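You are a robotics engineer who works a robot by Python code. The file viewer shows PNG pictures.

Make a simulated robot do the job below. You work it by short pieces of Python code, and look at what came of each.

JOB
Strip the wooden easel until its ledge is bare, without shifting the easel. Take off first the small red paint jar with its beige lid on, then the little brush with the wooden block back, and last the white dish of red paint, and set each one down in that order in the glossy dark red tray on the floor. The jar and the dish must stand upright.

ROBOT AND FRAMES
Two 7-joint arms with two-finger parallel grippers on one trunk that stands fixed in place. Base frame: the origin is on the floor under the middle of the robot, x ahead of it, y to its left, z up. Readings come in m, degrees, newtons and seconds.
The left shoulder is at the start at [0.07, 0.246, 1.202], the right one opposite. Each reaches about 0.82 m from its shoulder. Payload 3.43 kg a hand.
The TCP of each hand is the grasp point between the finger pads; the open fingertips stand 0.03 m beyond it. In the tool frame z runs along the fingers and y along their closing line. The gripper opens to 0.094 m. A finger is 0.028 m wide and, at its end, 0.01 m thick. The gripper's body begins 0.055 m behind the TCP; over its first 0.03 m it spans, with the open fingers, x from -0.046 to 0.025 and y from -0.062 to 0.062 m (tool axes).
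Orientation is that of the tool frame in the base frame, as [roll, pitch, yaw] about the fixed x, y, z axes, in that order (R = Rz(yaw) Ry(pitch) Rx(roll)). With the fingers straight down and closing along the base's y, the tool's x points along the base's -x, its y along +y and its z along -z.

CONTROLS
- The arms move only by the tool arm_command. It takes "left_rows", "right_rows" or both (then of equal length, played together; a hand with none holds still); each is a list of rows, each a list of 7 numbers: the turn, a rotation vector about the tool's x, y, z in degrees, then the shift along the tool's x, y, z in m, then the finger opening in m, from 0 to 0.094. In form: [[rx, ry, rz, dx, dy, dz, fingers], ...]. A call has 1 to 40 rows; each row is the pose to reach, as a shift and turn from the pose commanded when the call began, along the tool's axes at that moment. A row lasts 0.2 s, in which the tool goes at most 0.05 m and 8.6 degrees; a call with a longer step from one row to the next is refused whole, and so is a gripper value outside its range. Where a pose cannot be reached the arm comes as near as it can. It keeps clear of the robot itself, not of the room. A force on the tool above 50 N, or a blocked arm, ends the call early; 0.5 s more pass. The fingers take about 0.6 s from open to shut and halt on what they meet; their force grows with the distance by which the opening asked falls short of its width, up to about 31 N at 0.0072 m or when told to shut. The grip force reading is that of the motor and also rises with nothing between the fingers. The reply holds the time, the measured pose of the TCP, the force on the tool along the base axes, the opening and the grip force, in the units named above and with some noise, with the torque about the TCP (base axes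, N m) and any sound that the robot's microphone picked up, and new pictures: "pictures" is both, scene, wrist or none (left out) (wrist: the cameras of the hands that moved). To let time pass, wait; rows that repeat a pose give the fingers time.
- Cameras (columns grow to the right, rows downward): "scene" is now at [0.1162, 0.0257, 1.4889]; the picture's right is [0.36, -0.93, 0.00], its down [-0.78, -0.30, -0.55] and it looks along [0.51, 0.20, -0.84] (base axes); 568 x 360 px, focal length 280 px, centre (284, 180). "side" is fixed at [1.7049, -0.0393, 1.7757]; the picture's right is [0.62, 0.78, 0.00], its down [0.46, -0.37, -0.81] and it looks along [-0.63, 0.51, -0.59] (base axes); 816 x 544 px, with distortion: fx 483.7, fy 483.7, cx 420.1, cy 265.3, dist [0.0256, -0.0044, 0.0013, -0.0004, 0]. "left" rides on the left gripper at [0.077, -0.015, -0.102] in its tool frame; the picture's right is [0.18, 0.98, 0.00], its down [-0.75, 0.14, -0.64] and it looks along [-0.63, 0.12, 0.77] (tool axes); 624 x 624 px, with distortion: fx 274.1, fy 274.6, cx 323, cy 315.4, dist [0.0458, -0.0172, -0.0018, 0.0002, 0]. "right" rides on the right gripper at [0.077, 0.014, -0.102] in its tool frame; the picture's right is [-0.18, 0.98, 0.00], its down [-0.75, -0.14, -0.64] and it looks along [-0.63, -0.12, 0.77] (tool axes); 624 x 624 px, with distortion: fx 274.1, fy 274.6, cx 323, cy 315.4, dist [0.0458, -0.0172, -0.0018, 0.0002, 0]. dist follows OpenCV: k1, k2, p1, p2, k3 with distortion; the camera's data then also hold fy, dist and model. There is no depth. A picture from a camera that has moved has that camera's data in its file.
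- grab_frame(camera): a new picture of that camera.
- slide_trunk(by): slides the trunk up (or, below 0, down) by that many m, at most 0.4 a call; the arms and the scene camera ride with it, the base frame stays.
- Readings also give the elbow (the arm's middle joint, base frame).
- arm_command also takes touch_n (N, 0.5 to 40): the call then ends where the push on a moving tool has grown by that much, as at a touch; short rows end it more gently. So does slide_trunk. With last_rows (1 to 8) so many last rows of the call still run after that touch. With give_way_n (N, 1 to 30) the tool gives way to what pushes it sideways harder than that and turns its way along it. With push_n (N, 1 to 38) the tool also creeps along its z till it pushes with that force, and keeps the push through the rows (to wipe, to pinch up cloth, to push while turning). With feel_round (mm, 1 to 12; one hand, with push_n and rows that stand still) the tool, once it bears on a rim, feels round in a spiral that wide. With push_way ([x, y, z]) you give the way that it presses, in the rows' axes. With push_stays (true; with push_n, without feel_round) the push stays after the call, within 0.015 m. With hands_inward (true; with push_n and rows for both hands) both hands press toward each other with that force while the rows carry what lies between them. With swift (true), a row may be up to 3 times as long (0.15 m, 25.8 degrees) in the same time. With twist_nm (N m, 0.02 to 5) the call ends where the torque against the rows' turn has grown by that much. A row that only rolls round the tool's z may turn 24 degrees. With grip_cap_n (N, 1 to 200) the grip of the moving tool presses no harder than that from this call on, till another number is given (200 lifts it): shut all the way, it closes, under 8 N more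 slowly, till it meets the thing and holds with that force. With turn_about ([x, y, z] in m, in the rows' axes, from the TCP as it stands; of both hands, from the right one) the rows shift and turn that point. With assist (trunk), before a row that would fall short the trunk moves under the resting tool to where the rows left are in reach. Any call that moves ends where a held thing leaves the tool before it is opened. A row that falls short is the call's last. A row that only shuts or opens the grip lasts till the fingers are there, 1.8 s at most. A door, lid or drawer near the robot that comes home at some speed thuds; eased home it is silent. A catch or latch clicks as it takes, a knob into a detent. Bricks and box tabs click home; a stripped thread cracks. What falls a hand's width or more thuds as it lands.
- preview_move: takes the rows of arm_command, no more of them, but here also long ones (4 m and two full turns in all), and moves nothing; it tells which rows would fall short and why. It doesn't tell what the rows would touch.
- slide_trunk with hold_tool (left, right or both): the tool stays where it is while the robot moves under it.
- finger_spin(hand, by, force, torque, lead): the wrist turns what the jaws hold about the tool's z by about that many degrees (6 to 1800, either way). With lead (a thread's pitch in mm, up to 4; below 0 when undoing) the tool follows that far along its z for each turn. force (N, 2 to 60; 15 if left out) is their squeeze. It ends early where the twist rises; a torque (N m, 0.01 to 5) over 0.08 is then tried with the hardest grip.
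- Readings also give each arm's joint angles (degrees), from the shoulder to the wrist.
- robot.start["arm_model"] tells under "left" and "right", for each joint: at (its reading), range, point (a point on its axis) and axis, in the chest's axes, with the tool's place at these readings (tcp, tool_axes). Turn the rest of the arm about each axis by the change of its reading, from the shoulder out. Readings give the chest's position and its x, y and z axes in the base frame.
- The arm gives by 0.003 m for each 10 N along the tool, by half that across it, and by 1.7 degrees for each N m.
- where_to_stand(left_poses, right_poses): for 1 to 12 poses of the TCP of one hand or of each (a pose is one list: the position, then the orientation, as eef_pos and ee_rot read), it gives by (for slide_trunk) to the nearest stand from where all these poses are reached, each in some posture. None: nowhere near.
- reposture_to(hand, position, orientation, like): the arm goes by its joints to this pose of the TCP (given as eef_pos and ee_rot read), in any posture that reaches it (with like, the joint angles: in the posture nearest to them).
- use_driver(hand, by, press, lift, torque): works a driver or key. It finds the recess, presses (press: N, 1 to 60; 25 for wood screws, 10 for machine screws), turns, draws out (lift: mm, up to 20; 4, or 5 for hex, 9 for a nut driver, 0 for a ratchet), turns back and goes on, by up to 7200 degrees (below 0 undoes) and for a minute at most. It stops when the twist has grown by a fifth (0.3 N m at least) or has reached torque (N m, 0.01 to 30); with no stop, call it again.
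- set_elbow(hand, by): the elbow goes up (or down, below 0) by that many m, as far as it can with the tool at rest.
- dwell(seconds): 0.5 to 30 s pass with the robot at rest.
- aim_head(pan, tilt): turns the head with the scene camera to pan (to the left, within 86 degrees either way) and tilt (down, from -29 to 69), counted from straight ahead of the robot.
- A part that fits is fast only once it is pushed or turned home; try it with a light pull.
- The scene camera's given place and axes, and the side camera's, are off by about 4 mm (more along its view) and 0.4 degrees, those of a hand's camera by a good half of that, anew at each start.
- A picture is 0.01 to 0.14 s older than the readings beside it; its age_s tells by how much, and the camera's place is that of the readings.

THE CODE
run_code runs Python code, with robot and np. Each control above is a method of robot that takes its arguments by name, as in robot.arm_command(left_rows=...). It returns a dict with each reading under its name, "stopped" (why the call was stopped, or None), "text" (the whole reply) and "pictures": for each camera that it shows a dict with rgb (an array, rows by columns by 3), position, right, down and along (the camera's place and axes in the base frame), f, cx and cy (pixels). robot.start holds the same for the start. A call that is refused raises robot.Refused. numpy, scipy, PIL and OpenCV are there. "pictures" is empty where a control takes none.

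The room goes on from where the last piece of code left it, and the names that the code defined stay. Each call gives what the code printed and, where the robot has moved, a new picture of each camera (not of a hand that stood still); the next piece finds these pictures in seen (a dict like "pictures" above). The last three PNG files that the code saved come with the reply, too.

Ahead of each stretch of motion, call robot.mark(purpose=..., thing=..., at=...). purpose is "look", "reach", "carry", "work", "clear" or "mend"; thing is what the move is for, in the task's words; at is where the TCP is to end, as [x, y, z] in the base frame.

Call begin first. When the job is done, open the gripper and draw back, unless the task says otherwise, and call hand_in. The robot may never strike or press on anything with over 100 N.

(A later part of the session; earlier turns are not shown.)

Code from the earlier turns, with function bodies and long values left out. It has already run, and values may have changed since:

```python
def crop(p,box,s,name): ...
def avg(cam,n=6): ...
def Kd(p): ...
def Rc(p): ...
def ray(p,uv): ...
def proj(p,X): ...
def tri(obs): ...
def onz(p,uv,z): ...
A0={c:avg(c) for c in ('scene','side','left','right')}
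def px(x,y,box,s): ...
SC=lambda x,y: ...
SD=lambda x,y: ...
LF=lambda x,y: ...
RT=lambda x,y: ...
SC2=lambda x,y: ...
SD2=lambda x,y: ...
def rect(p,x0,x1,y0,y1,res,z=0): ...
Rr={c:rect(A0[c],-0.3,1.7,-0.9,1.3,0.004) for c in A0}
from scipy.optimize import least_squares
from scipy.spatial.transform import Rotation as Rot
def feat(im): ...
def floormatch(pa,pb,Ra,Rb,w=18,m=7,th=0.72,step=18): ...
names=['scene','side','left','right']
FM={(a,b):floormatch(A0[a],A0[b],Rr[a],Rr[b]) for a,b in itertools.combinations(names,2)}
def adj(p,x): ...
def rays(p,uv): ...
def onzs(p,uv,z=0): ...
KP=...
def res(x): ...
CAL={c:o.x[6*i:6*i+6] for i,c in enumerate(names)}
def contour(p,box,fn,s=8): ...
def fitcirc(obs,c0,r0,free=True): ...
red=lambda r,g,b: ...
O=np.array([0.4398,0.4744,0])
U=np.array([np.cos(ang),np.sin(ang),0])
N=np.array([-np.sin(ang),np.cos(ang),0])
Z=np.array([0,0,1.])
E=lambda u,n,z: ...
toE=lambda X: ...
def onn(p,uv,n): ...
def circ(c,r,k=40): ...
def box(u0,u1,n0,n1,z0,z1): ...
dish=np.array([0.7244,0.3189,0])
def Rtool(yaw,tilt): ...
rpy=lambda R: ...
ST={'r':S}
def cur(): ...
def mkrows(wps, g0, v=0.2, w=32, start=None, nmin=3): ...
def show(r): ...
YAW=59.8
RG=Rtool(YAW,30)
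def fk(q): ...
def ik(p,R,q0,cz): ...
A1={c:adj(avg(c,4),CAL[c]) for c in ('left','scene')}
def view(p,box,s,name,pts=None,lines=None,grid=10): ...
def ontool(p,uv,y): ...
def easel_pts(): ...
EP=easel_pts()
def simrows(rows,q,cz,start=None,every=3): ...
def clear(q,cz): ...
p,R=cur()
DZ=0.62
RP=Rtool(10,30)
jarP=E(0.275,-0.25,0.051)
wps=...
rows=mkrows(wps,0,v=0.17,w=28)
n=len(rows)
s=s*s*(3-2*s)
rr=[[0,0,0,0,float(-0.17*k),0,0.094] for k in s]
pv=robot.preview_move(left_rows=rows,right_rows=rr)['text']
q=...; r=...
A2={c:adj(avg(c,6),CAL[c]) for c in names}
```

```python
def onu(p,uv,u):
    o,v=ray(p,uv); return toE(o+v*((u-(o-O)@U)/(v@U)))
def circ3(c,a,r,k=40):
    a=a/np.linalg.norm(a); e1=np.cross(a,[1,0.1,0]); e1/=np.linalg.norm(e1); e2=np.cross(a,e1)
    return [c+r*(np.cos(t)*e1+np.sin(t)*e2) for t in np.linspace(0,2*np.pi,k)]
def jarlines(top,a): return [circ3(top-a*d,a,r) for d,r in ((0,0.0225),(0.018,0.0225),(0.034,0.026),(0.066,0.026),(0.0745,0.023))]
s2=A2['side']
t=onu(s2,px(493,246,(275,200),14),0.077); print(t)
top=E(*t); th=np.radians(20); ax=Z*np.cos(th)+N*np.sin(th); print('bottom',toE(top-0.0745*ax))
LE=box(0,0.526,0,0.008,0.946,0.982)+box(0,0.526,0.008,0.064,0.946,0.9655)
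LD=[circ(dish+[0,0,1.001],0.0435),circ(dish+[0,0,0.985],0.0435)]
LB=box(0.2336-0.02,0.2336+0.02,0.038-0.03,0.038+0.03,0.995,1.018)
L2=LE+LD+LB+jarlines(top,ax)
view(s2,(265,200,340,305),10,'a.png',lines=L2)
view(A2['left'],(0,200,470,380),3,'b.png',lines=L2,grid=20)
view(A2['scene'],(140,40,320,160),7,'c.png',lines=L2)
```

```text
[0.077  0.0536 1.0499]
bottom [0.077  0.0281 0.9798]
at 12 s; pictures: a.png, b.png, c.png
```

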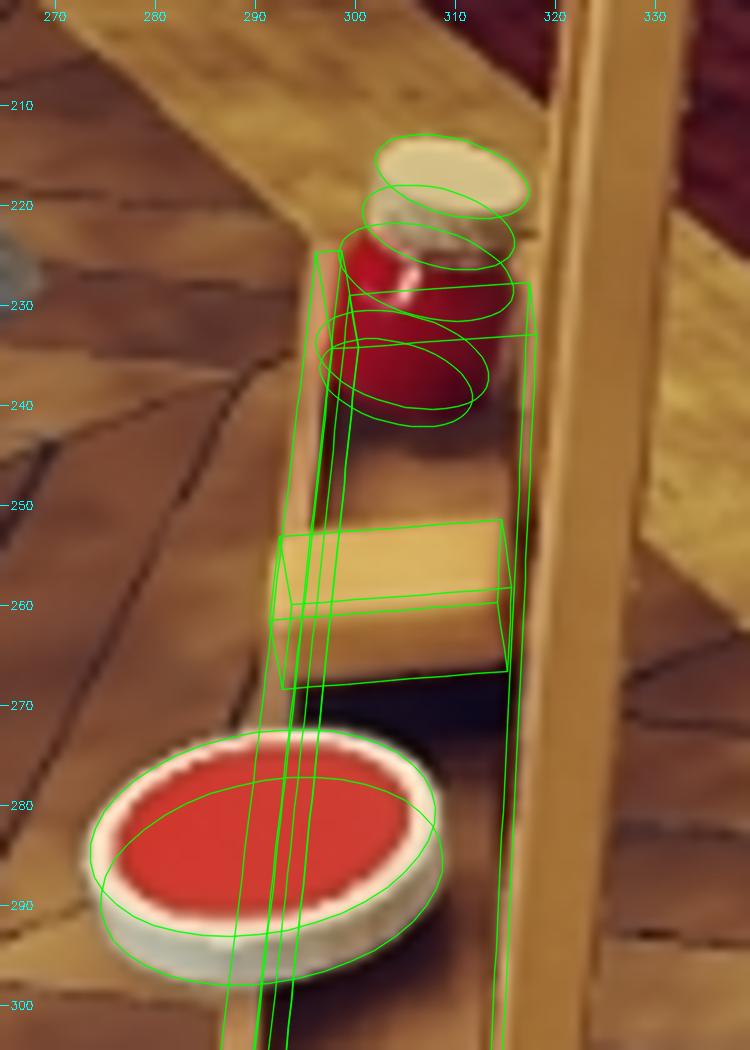

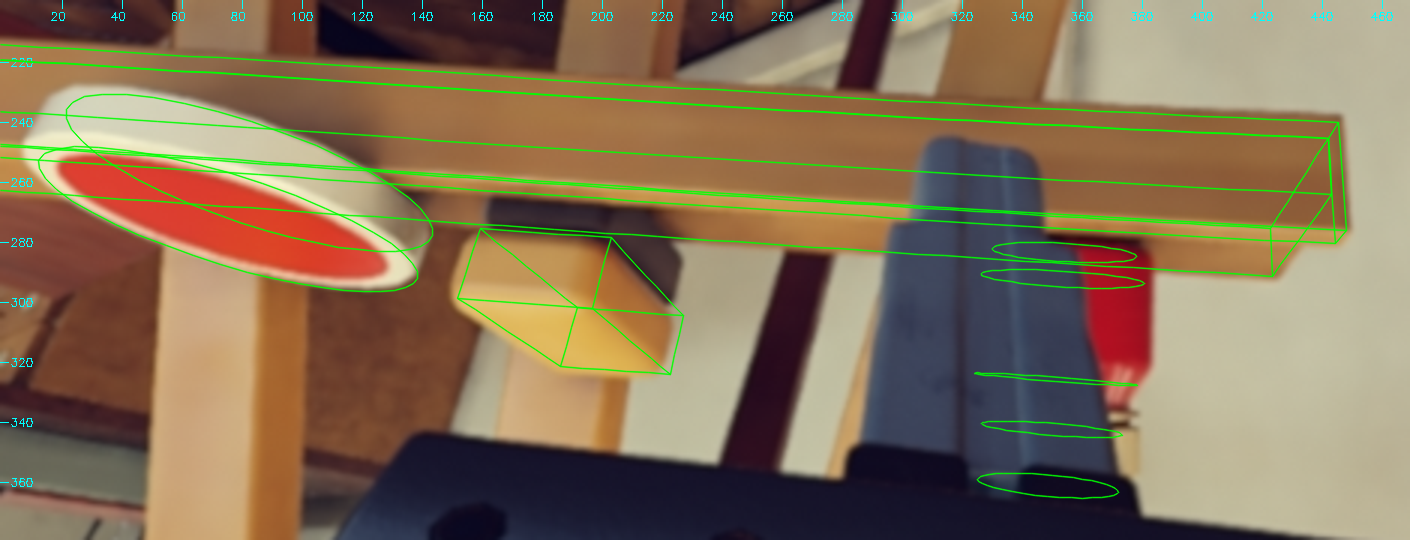

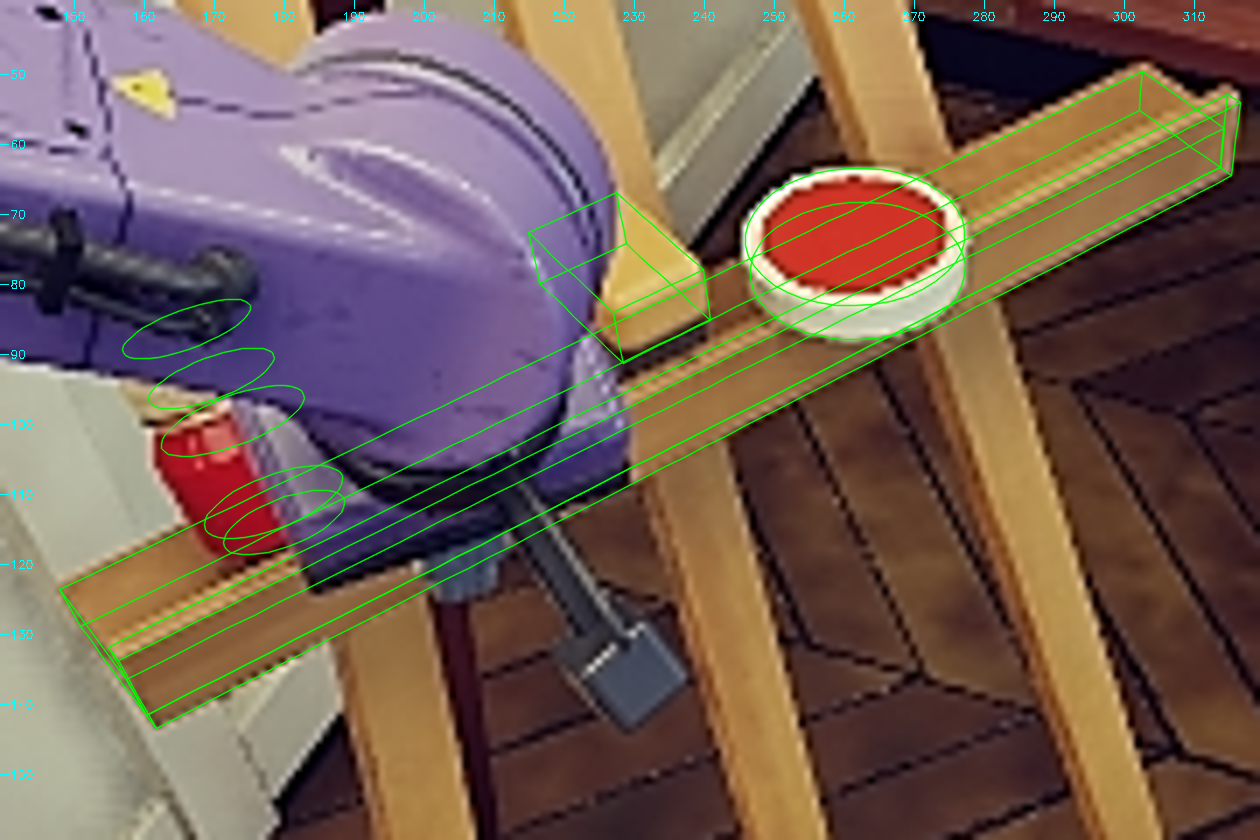

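```python
RG2=Rtool(YAW,12); zg2=RG2[:,2]; jarT2=E(0.072,0.034,1.009)
robot.mark(purpose='mend',thing='small red paint jar',at=list(map(float,jarT2)))
rows=mkrows([(E(0.085,-0.045,1.10),Rtool(55,20),0.06),(jarT2-0.09*zg2,RG2,0.078)],0.0,v=0.12,w=20)
print(robot.preview_move(left_rows=rows)['text'],len(rows))
r=show(robot.arm_command(left_rows=rows))
A3={c:adj(avg(c,4),CAL[c]) for c in ('left','scene','side')}
t=onu(s2,px(493,246,(275,200),14),0.072); top=E(*t); print(t)
L2=LE+LD+LB+jarlines(top,ax)
view(A3['left'],(200,100,480,380),4,'a.png',lines=L2,grid=20)
view(A3['side'],(265,170,340,275),10,'b.png',lines=L2)
view(A3['scene'],(130,60,220,150),10,'c.png',lines=L2)
```

```text
every row is in reach 8
stopped None | t 14.4 | pos [0.5095 0.4514 1.0977] E [0.0718 0.0152 1.0977] rot [-179.8, 12.1, -120.2] F [-0.1, 0.4, -0.5] M [0.04, 0.0, 0.0] gap 0.0782 grip 0.1 
  q [155.6, 56.3, 17.8, 96.8, -46.5, -88.5, 104.6] elbow [0.1647, 0.4803, 1.3398] chest [-0.0016, 0.0006, 1.2018] R [0.3557, -0.0597, 1.2897]
{"left joints allow a turn about the tool's z of": [290.0, -140.0]}
[0.072  0.0531 1.047 ]
at 14 s; pictures: scene, left, side, a.png, b.png, c.png
```

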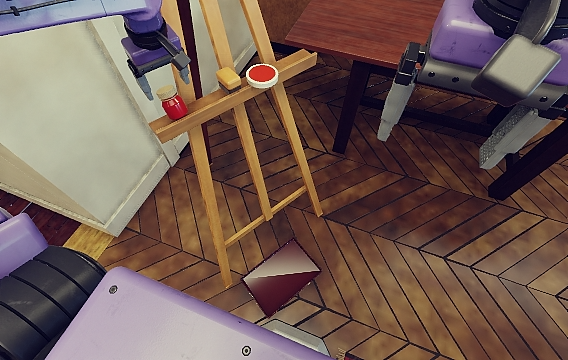

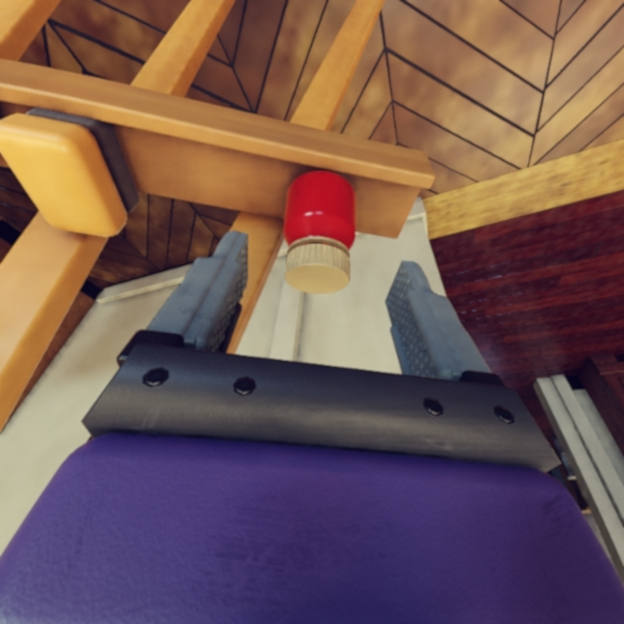

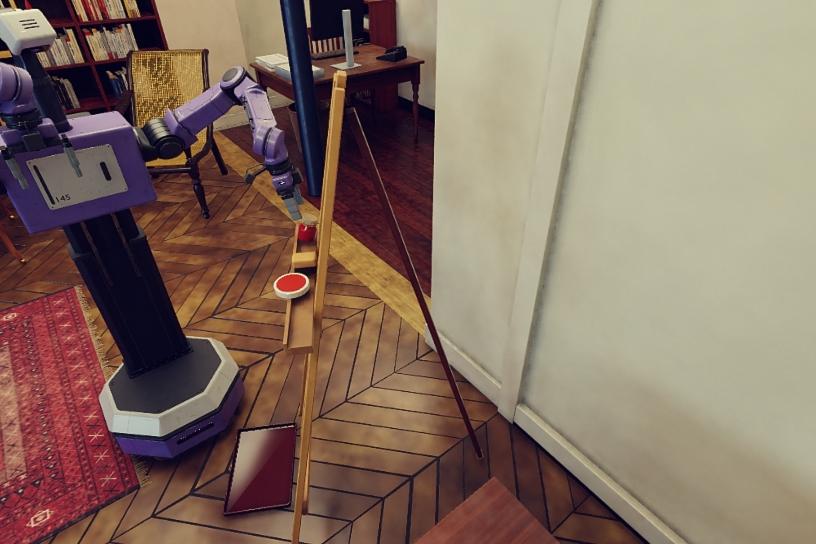

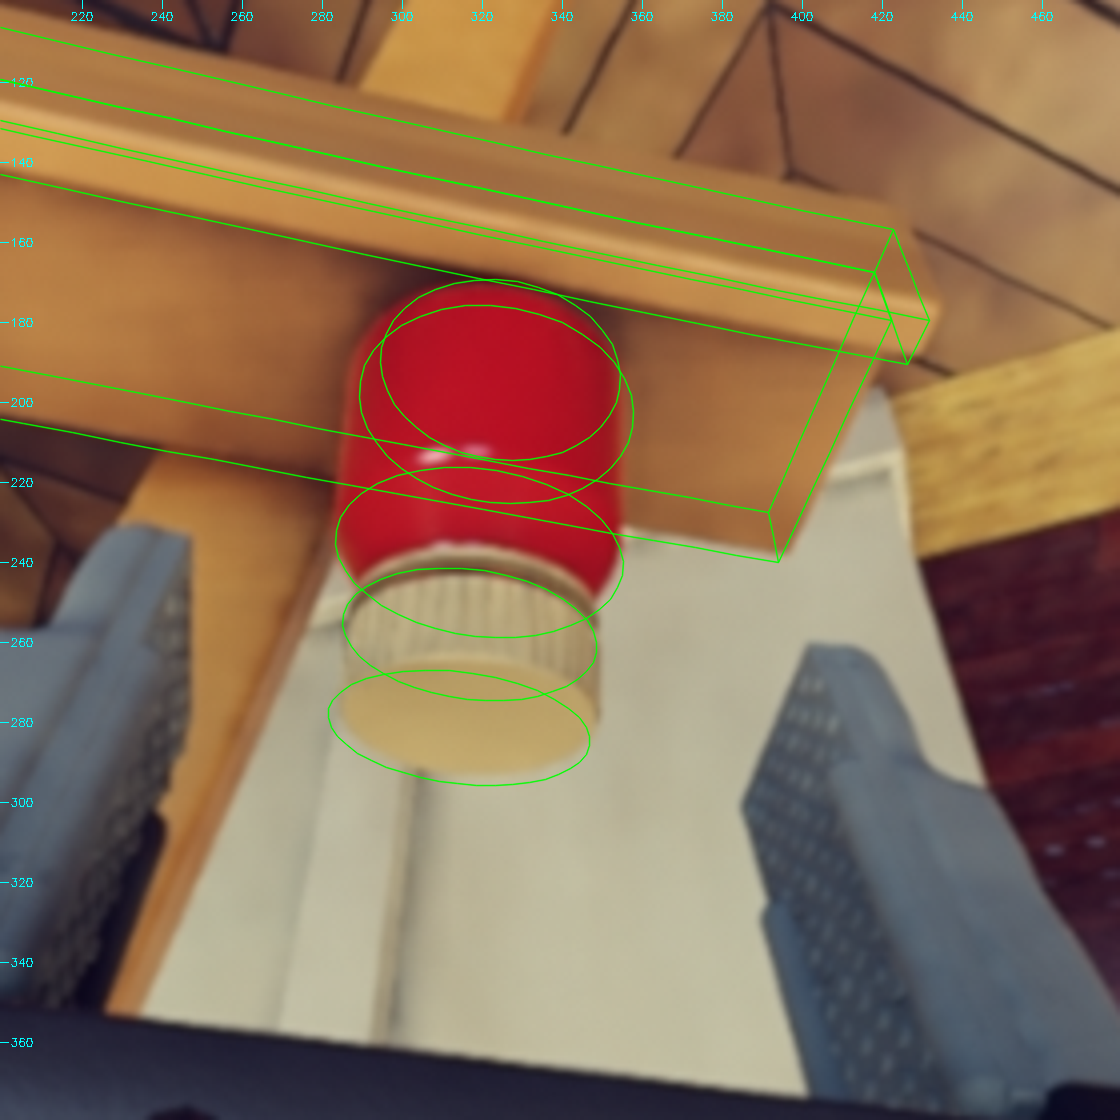

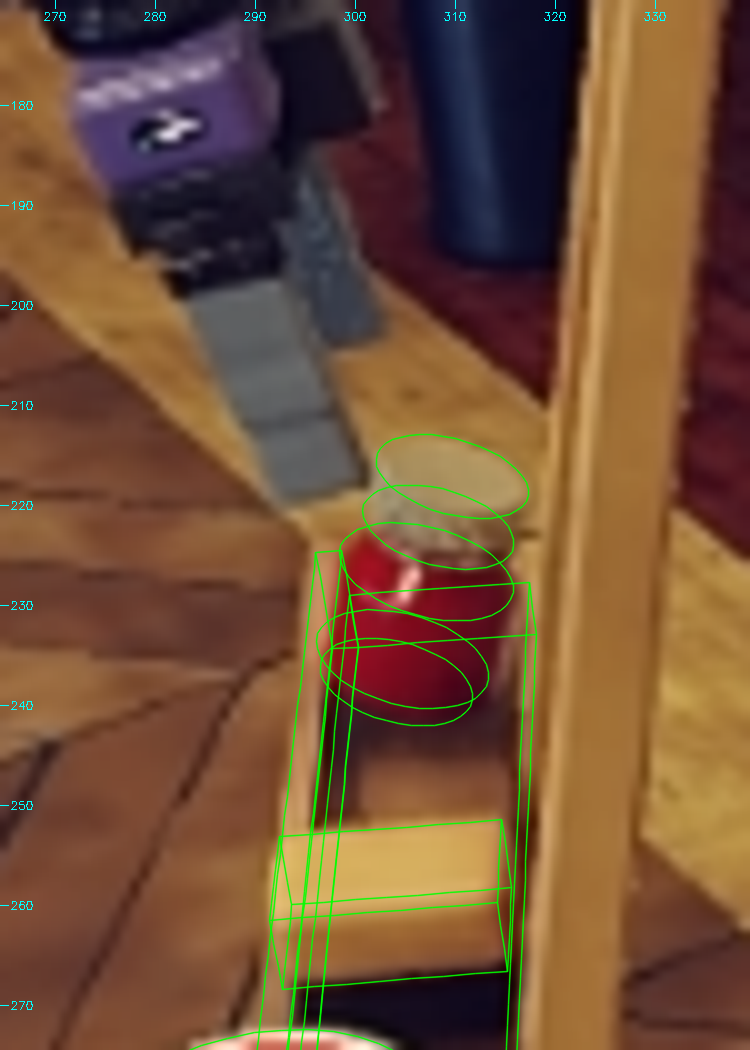

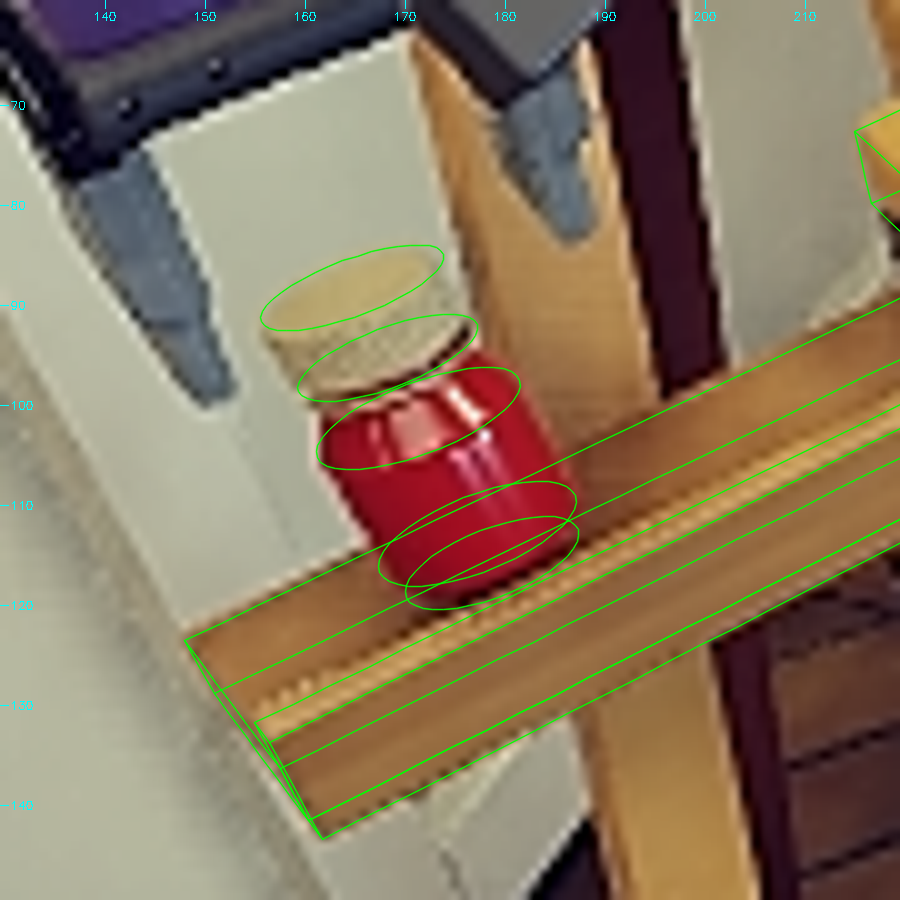

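```python
def unadj(q,x):
    p=dict(q); R0=Rc(q)@Rot.from_rotvec(x[:3]).as_matrix().T; p['right'],p['down'],p['along']=R0.T; p['position']=q['position']-R0@x[3:]; return p
V={'scene':('scene',A0['scene']),'side':('side',A0['side']),'left':('left',A0['left']),'right':('right',A0['right']),
   'l1':('left',unadj(A1['left'],CAL['left'])),'l2':('left',unadj(A2['left'],CAL['left'])),'l3':('left',unadj(A3['left'],CAL['left'])),'r2':('right',unadj(A2['right'],CAL['right']))}
for k in ('l1','l2','l3','r2'):
    Rr[k]=rect(V[k][1],-0.3,1.7,-0.9,1.3,0.004)
    for a in ('scene','side'): FM[(a,k)]=floormatch(V[a][1],V[k][1],Rr[a],Rr[k])
print({k:len(v) for k,v in FM.items()})
P3,R3=cur()
def fingers(P,R,gap):
    out=[]
    for s in(-1,1):
        for y in (gap/2,gap/2+0.01): out.append([P+R@np.array([x,s*y,z]) for x,z in((-.014,-.02),(-.014,.03),(.014,.03),(.014,-.02))])
    return out
FL=fingers(P3,R3,0.078)
view(A3['left'],(200,120,460,330),5,'a.png',lines=FL,grid=20)
view(A3['side'],(265,170,340,245),12,'b.png',lines=FL)
view(A3['scene'],(130,60,220,150),10,'c.png',lines=FL)
```

```text
{('scene', 'side'): 32, ('scene', 'left'): 76, ('scene', 'right'): 151, ('side', 'left'): 30, ('side', 'right'): 44, ('left', 'right'): 94, ('scene', 'l1'): 7, ('side', 'l1'): 8, ('scene', 'l2'): 12, ('side', 'l2'): 12, ('scene', 'l3'): 10, ('side', 'l3'): 28, ('scene', 'r2'): 144, ('side', 'r2'): 35}
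at 14 s; pictures: a.png, b.png, c.png
```

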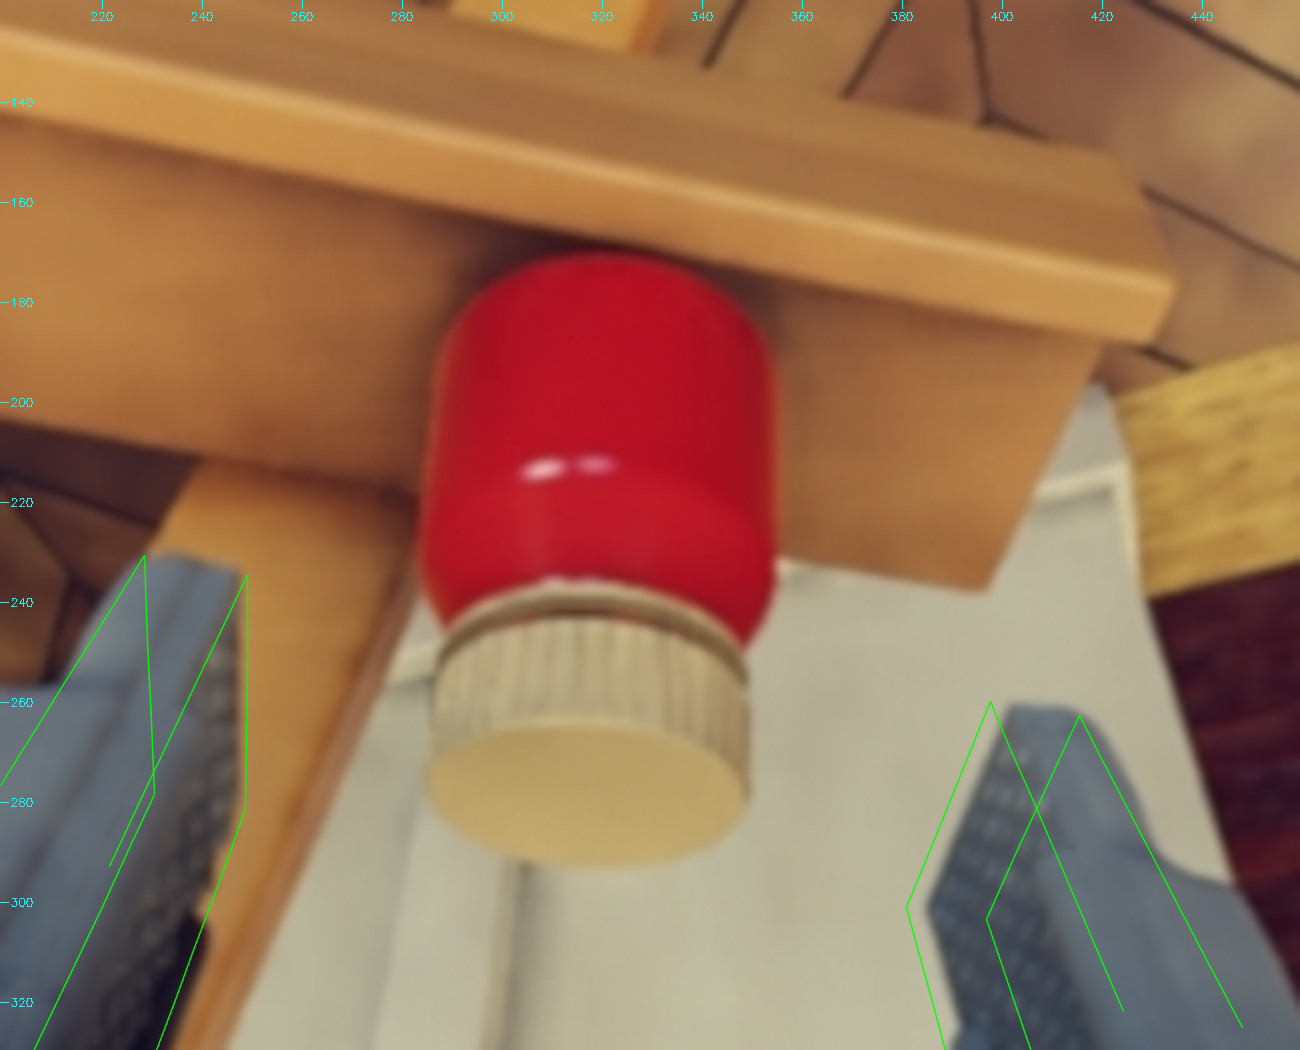

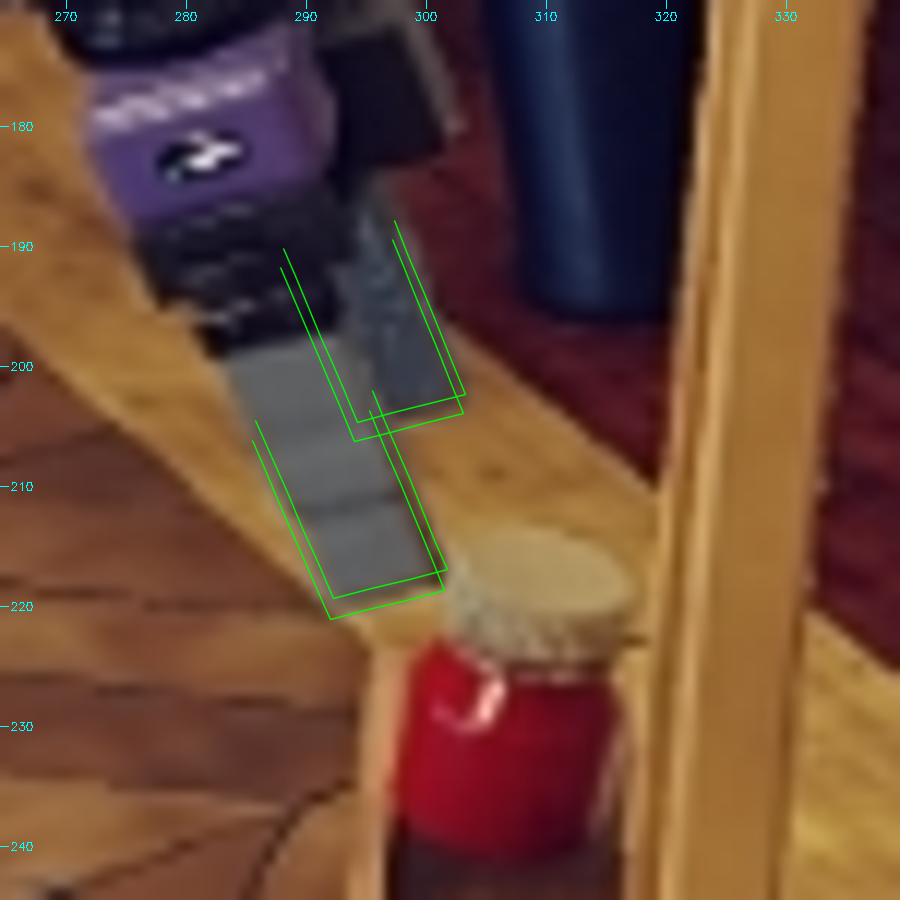

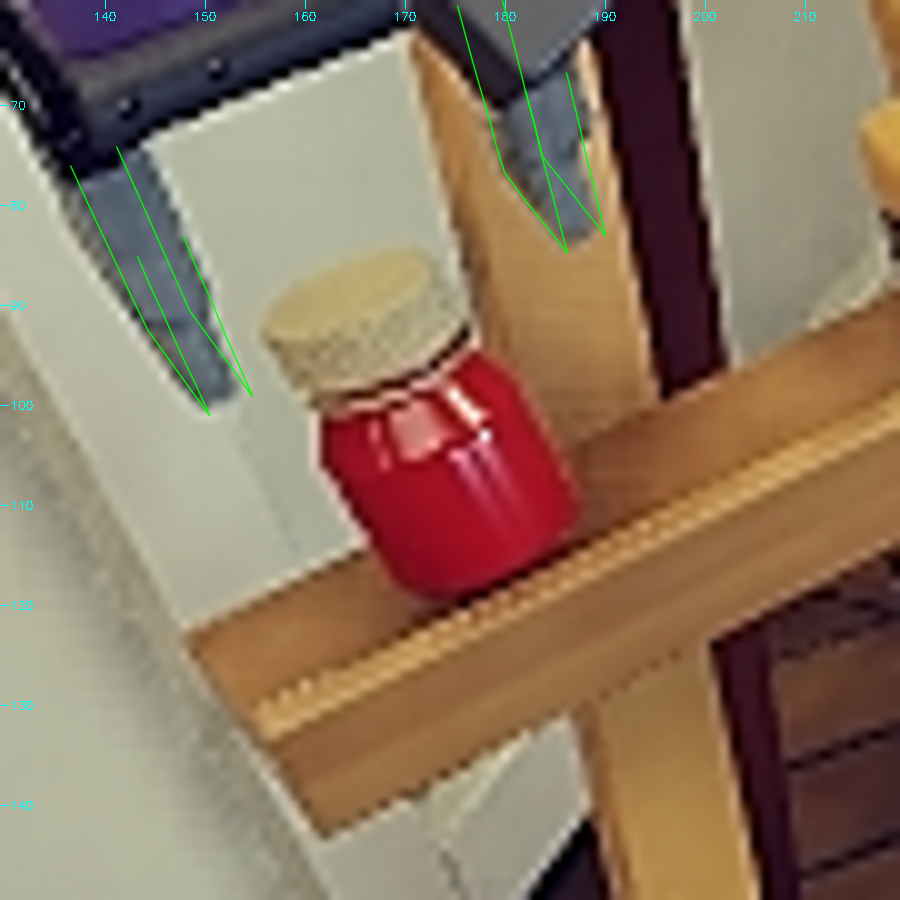

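```python
L3=lambda x,y:('l3',px(x,y,(200,120),5)); L1=lambda x,y:('l1',px(x,y,(0,100),2)); L2p=lambda x,y:('l2',px(x,y,(270,210),6))
SCn=lambda x,y:('scene',SC(x,y)[1]); SDn=lambda x,y:('side',SD(x,y)[1]); LFn=lambda x,y:('left',LF(x,y)[1])
PT={'lid0':[SCn(219,379),SDn(312,110),LFn(861,621),L1(633,354)],'dish':[SCn(855,235),SDn(219,546)],
 'backleft':[SCn(62,588),LFn(1168,283),L1(815,260),L2p(939,500),L3(987,593)],
 'lipfront':[LFn(972,128),L1(907,173),L2p(1083,400),L3(1178,281)],
 'lipback':[L2p(1060,433),L3(1148,345),L1(893,197)],
 'bottom':[SCn(158,725),LFn(960,63),L1(899,85),L2p(1066,170),L3(1122,156)],
 'lid1':[('scene',px(350,293,(130,60),10)),('side',px(493,246,(275,200),14)),L3(587,792)]}
KP=KP[:2]+[('side',P3+R3@[0,0,0.0295],px(398,509,(265,170),12)),
  ('scene',P3+R3@[0.013,0.044,0.0295],px(224,400,(130,60),10)),('scene',P3+R3@[0.013,-0.044,0.0295],px(580,237,(130,60),10))]
FT=[((1,-1),L3(241,572)),((-1,-1),L3(239,803)),((1,1),L3(1010,703)),((-1,1),L3(926,905))]
extra=['left','l1','l2','l3','right','r2']
def cams(x):
    C={k:adj(p,x[6*names.index(c):6*names.index(c)+6]) for k,(c,p) in V.items()}; Cf=C['l3']
    for j,k in enumerate(extra): C[k]=adj(C[k],x[26+6*j:32+6*j])
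    return C,Cf
def res2(x):
    C,Cf=cams(x); r=[]
    for (a,b),m in FM.items():
        if not m: continue
        m=np.array(m); r+=list(((onzs(C[a],m[:,0])-onzs(C[b],m[:,1]))[:,:2]/0.003).ravel())
    for o in PT.values():
        ob=[(C[c],uv) for c,uv in o]; X=tri(ob)[0]
        for (c,_),(p,uv) in zip(o,ob): r+=list((proj(p,X)[0]-uv)/(0.4 if c[0]=='s' else 0.8))
    for c,X,uv in KP: r+=list((proj(C[c],X)[0]-uv)/0.6)
    for (a,b),(c,uv) in FT: r+=list((proj(Cf,P3+R3@[a*(0.0135+x[24]),b*(0.039+x[25]),0.0297])[0]-uv)/1.0)
    r+=[x[24]/0.001,(x[25]-0.0003)/0.001]
    for i,c in enumerate(names):
        k=1 if i<2 else 0.6
        r+=list(x[6*i:6*i+3]/np.radians(0.3*k))+list(x[6*i+3:6*i+6]/(np.array([.003,.003,.006])*k))
    for j in range(len(extra)): r+=list(x[26+6*j:29+6*j]/np.radians(0.1))+list(x[29+6*j:32+6*j]/0.0006)
    return np.array(r)
x0=np.r_[np.concatenate([CAL[c] for c in names]),np.zeros(2+36)]
o=least_squares(res2,x0,loss='soft_l1',f_scale=1.5,x_scale=0.003)
CAL0=CAL; CAL={c:o.x[6*i:6*i+6] for i,c in enumerate(names)}
for c in names: print(c,np.degrees(CAL[c][:3]),CAL[c][3:])
print(o.x[24:26]); print(o.x[26:].reshape(-1,6)*[57.3,57.3,57.3,1,1,1])
C,_=cams(o.x)
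for k,ob in PT.items():
    X,e=tri([(C[c],uv) for c,uv in ob]); print(k,toE(X),e)
```

```text
scene [ 0.0924  0.4141 -0.0716] [ 0.0026  0.0014 -0.0026]
side [ 0.0388  0.0868 -0.3403] [-0.0007 -0.0001 -0.0011]
left [-0.2193  0.0501  0.1824] [ 0.0005 -0.0001  0.0025]
right [-0.0767 -0.0566  0.0107] [ 0.0007 -0.0005 -0.0046]
[0.     0.0009]
[[ 0.0332  0.0068  0.0265  0.0001 -0.0005 -0.0005]
 [ 0.0048  0.019   0.0816  0.0002  0.0001  0.0002]
 [-0.0409 -0.0619  0.0111 -0.0002 -0.0001 -0.    ]
 [-0.0639  0.0293 -0.0777 -0.0003  0.0007  0.0003]
 [-0.0508 -0.0087 -0.0108 -0.0002  0.0002 -0.0008]
 [ 0.0257 -0.0084  0.0142  0.0003 -0.0002  0.0006]]
lid0 [0.0774 0.0353 1.0398] [array([-0.1, -0.2]), array([-0. ,  0.1]), array([-0.1, -0.3]), array([-0. , -0.2])]
dish [0.3247 0.0077 1.0004] [array([-0., -0.]), array([-0.,  0.])]
backleft [0.0007 0.062  0.9679] [array([-0.7, -0.4]), array([-0.6, -0.2]), array([0.5, 0. ]), array([-0.4, -0.8]), array([-0.5, -0.3])]
lipfront [ 0.0012 -0.0011  0.9832] [array([-0. , -0.2]), array([0.2, 0.6]), array([-0., -0.]), array([-0.5, -0.2])]
lipback [0.0008 0.0076 0.9839] [array([0.3, 0.1]), array([ 0., -0.]), array([-0.3, -0.1])]
bottom [ 0.0014 -0.0008  0.9455] [array([-0.1,  0.3]), array([-0.7,  0.2]), array([-0.1,  0.1]), array([-0.4,  0.2]), array([0.3, 1.3])]
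lid1 [0.0716 0.0519 1.0456] [array([-0.1,  0. ]), array([-0.1,  0.1]), array([-0.1,  0.7])]
at 14 s; pictures: none, as the robot has not moved
```

```python
jarT2=E(0.0718,0.0345,1.008)
r=show(robot.arm_command(left_rows=mkrows([(jarT2,RG2,0.07)],0.078,v=0.08)))
if r['stopped'] is None and np.linalg.norm(r['left_wrist_force'])<3:
    r=show(robot.arm_command(left_rows=[[0,0,0,0,0,0,g] for g in (0.062,0.056,0.052,0.046,0,0)],grip_cap_n=200))
A4={c:adj(avg(c,4),CAL[c]) for c in ('left','side')}
view(A4['left'],(200,160,460,390),4,'a.png',grid=20)
view(A4['side'],(265,185,340,260),12,'b.png')
```

```text
stopped None | t 16.4 | pos [0.5179 0.4667 1.0091] E [0.0714 0.0326 1.0091] rot [-180.0, 12.0, -120.2] F [0.0, 1.2, -0.5] M [-0.01, -0.02, -0.04] gap 0.071 grip 0.0 
  q [142.9, 57.5, 18.1, 94.5, -55.9, -75.5, 101.0] elbow [0.1917, 0.4834, 1.3153] chest [-0.0017, 0.0006, 1.2021] R [0.3557, -0.0597, 1.2897]
{"left joints allow a turn about the tool's z of": [280.0, -150.0]}
stopped None | t 18.2 | pos [0.5175 0.4672 1.0091] E [0.0708 0.0329 1.0091] rot [-180.0, 12.0, -120.2] F [0.0, 0.0, -0.1] M [-0.01, -0.02, 0.03] gap 0.055 grip 30.8 
  q [143.0, 57.6, 18.0, 94.5, -55.9, -75.5, 100.9] elbow [0.1908, 0.4853, 1.3127] chest [-0.0016, 0.0006, 1.2021] R [0.3557, -0.0597, 1.2897]
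{'left_mean force': [0.1, -0.05, 0.08], 'right_mean force': [0.02, 0.17, -0.15], "left joints allow a turn about the tool's z of": [280.0, -150.0]}
at 18 s; pictures: scene, left, side, a.png, b.png
```

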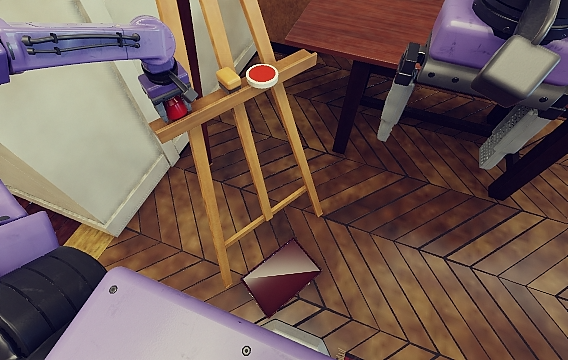

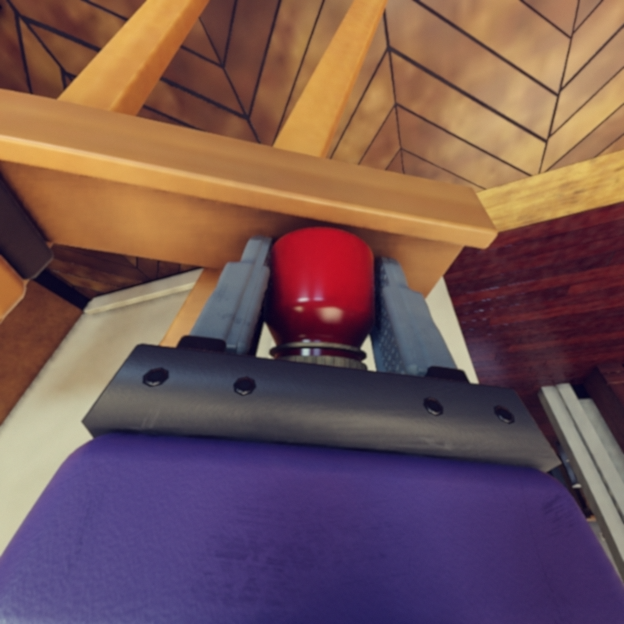

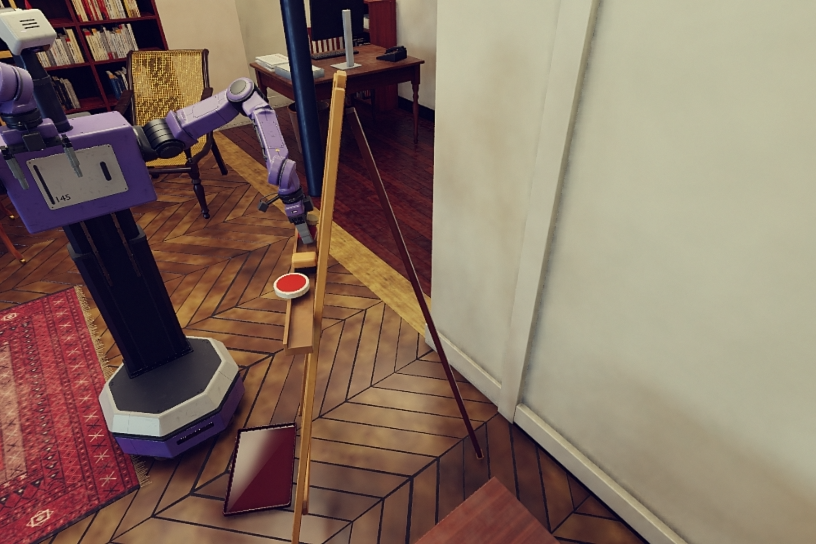

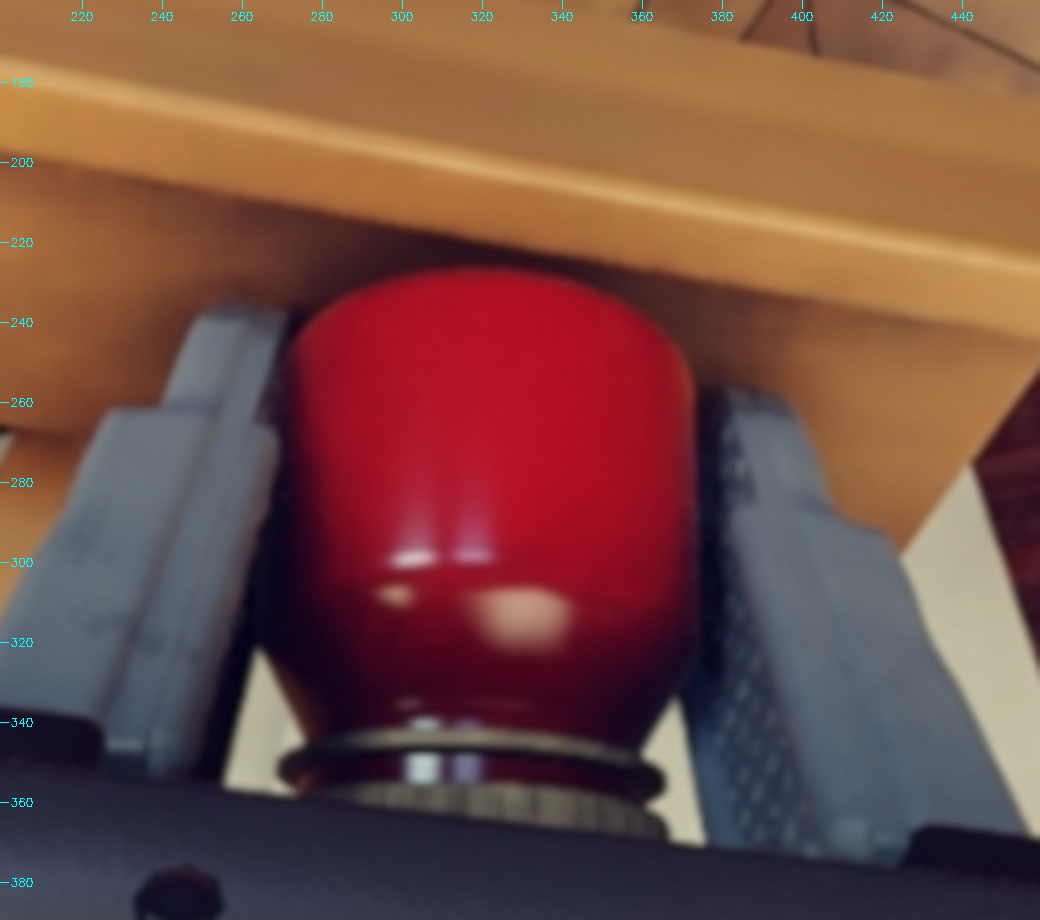

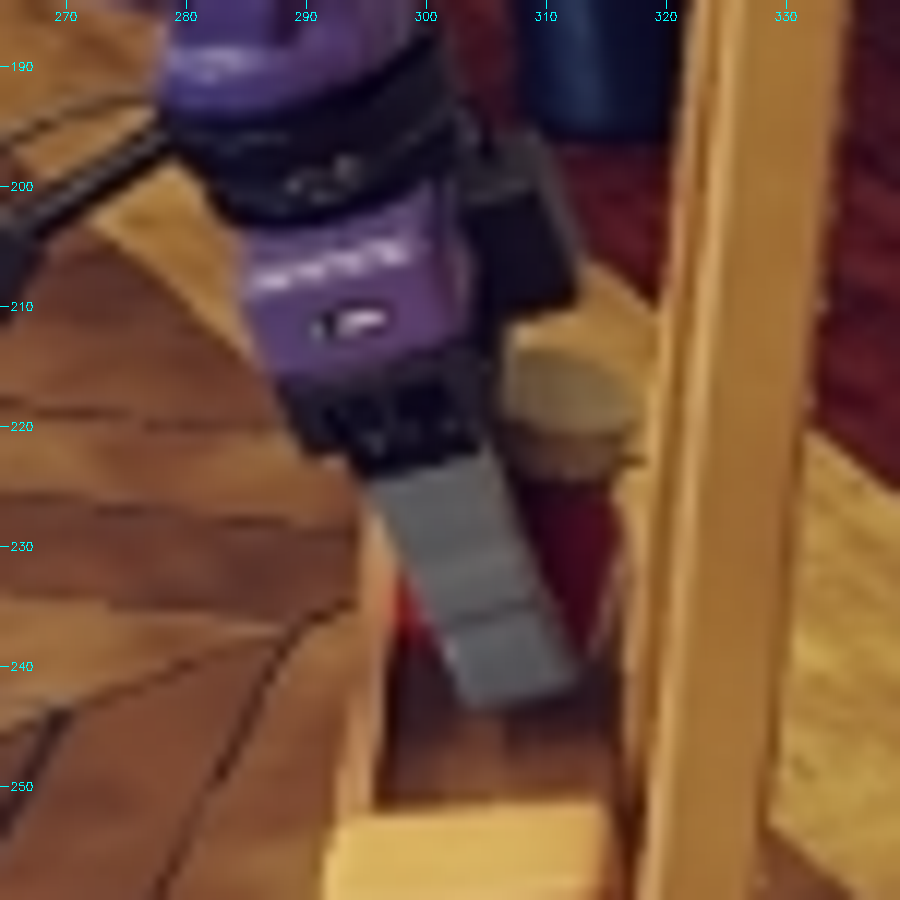

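```python
robot.mark(purpose='carry',thing='small red paint jar',at=list(map(float,jarP)))
G_jar=cur(); p,R=G_jar
r=show(robot.arm_command(left_rows=mkrows([(p+[0,0,0.04],RG2,0)],0,v=0.05)))
A5={c:adj(avg(c,4),CAL[c]) for c in ('left','side','scene')}
view(A5['left'],(200,160,460,390),4,'a.png',grid=20)
view(A5['side'],(265,185,340,260),12,'b.png')
```

```text
stopped None | t 19.9 | pos [0.519  0.4692 1.0479] E [0.0711 0.0353 1.0479] rot [-180.0, 12.0, -120.2] F [0.1, -0.9, -1.4] M [-0.02, -0.01, 0.0] gap 0.055 grip 31.1 
  q [147.7, 57.5, 18.4, 94.1, -51.9, -81.5, 101.2] elbow [0.1825, 0.4871, 1.3278] chest [0.0007, 0.0003, 1.2027] R [0.3558, -0.0597, 1.2897]
{"left joints allow a turn about the tool's z of": [280.0, -140.0]}
at 20 s; pictures: scene, left, side, a.png, b.png
```

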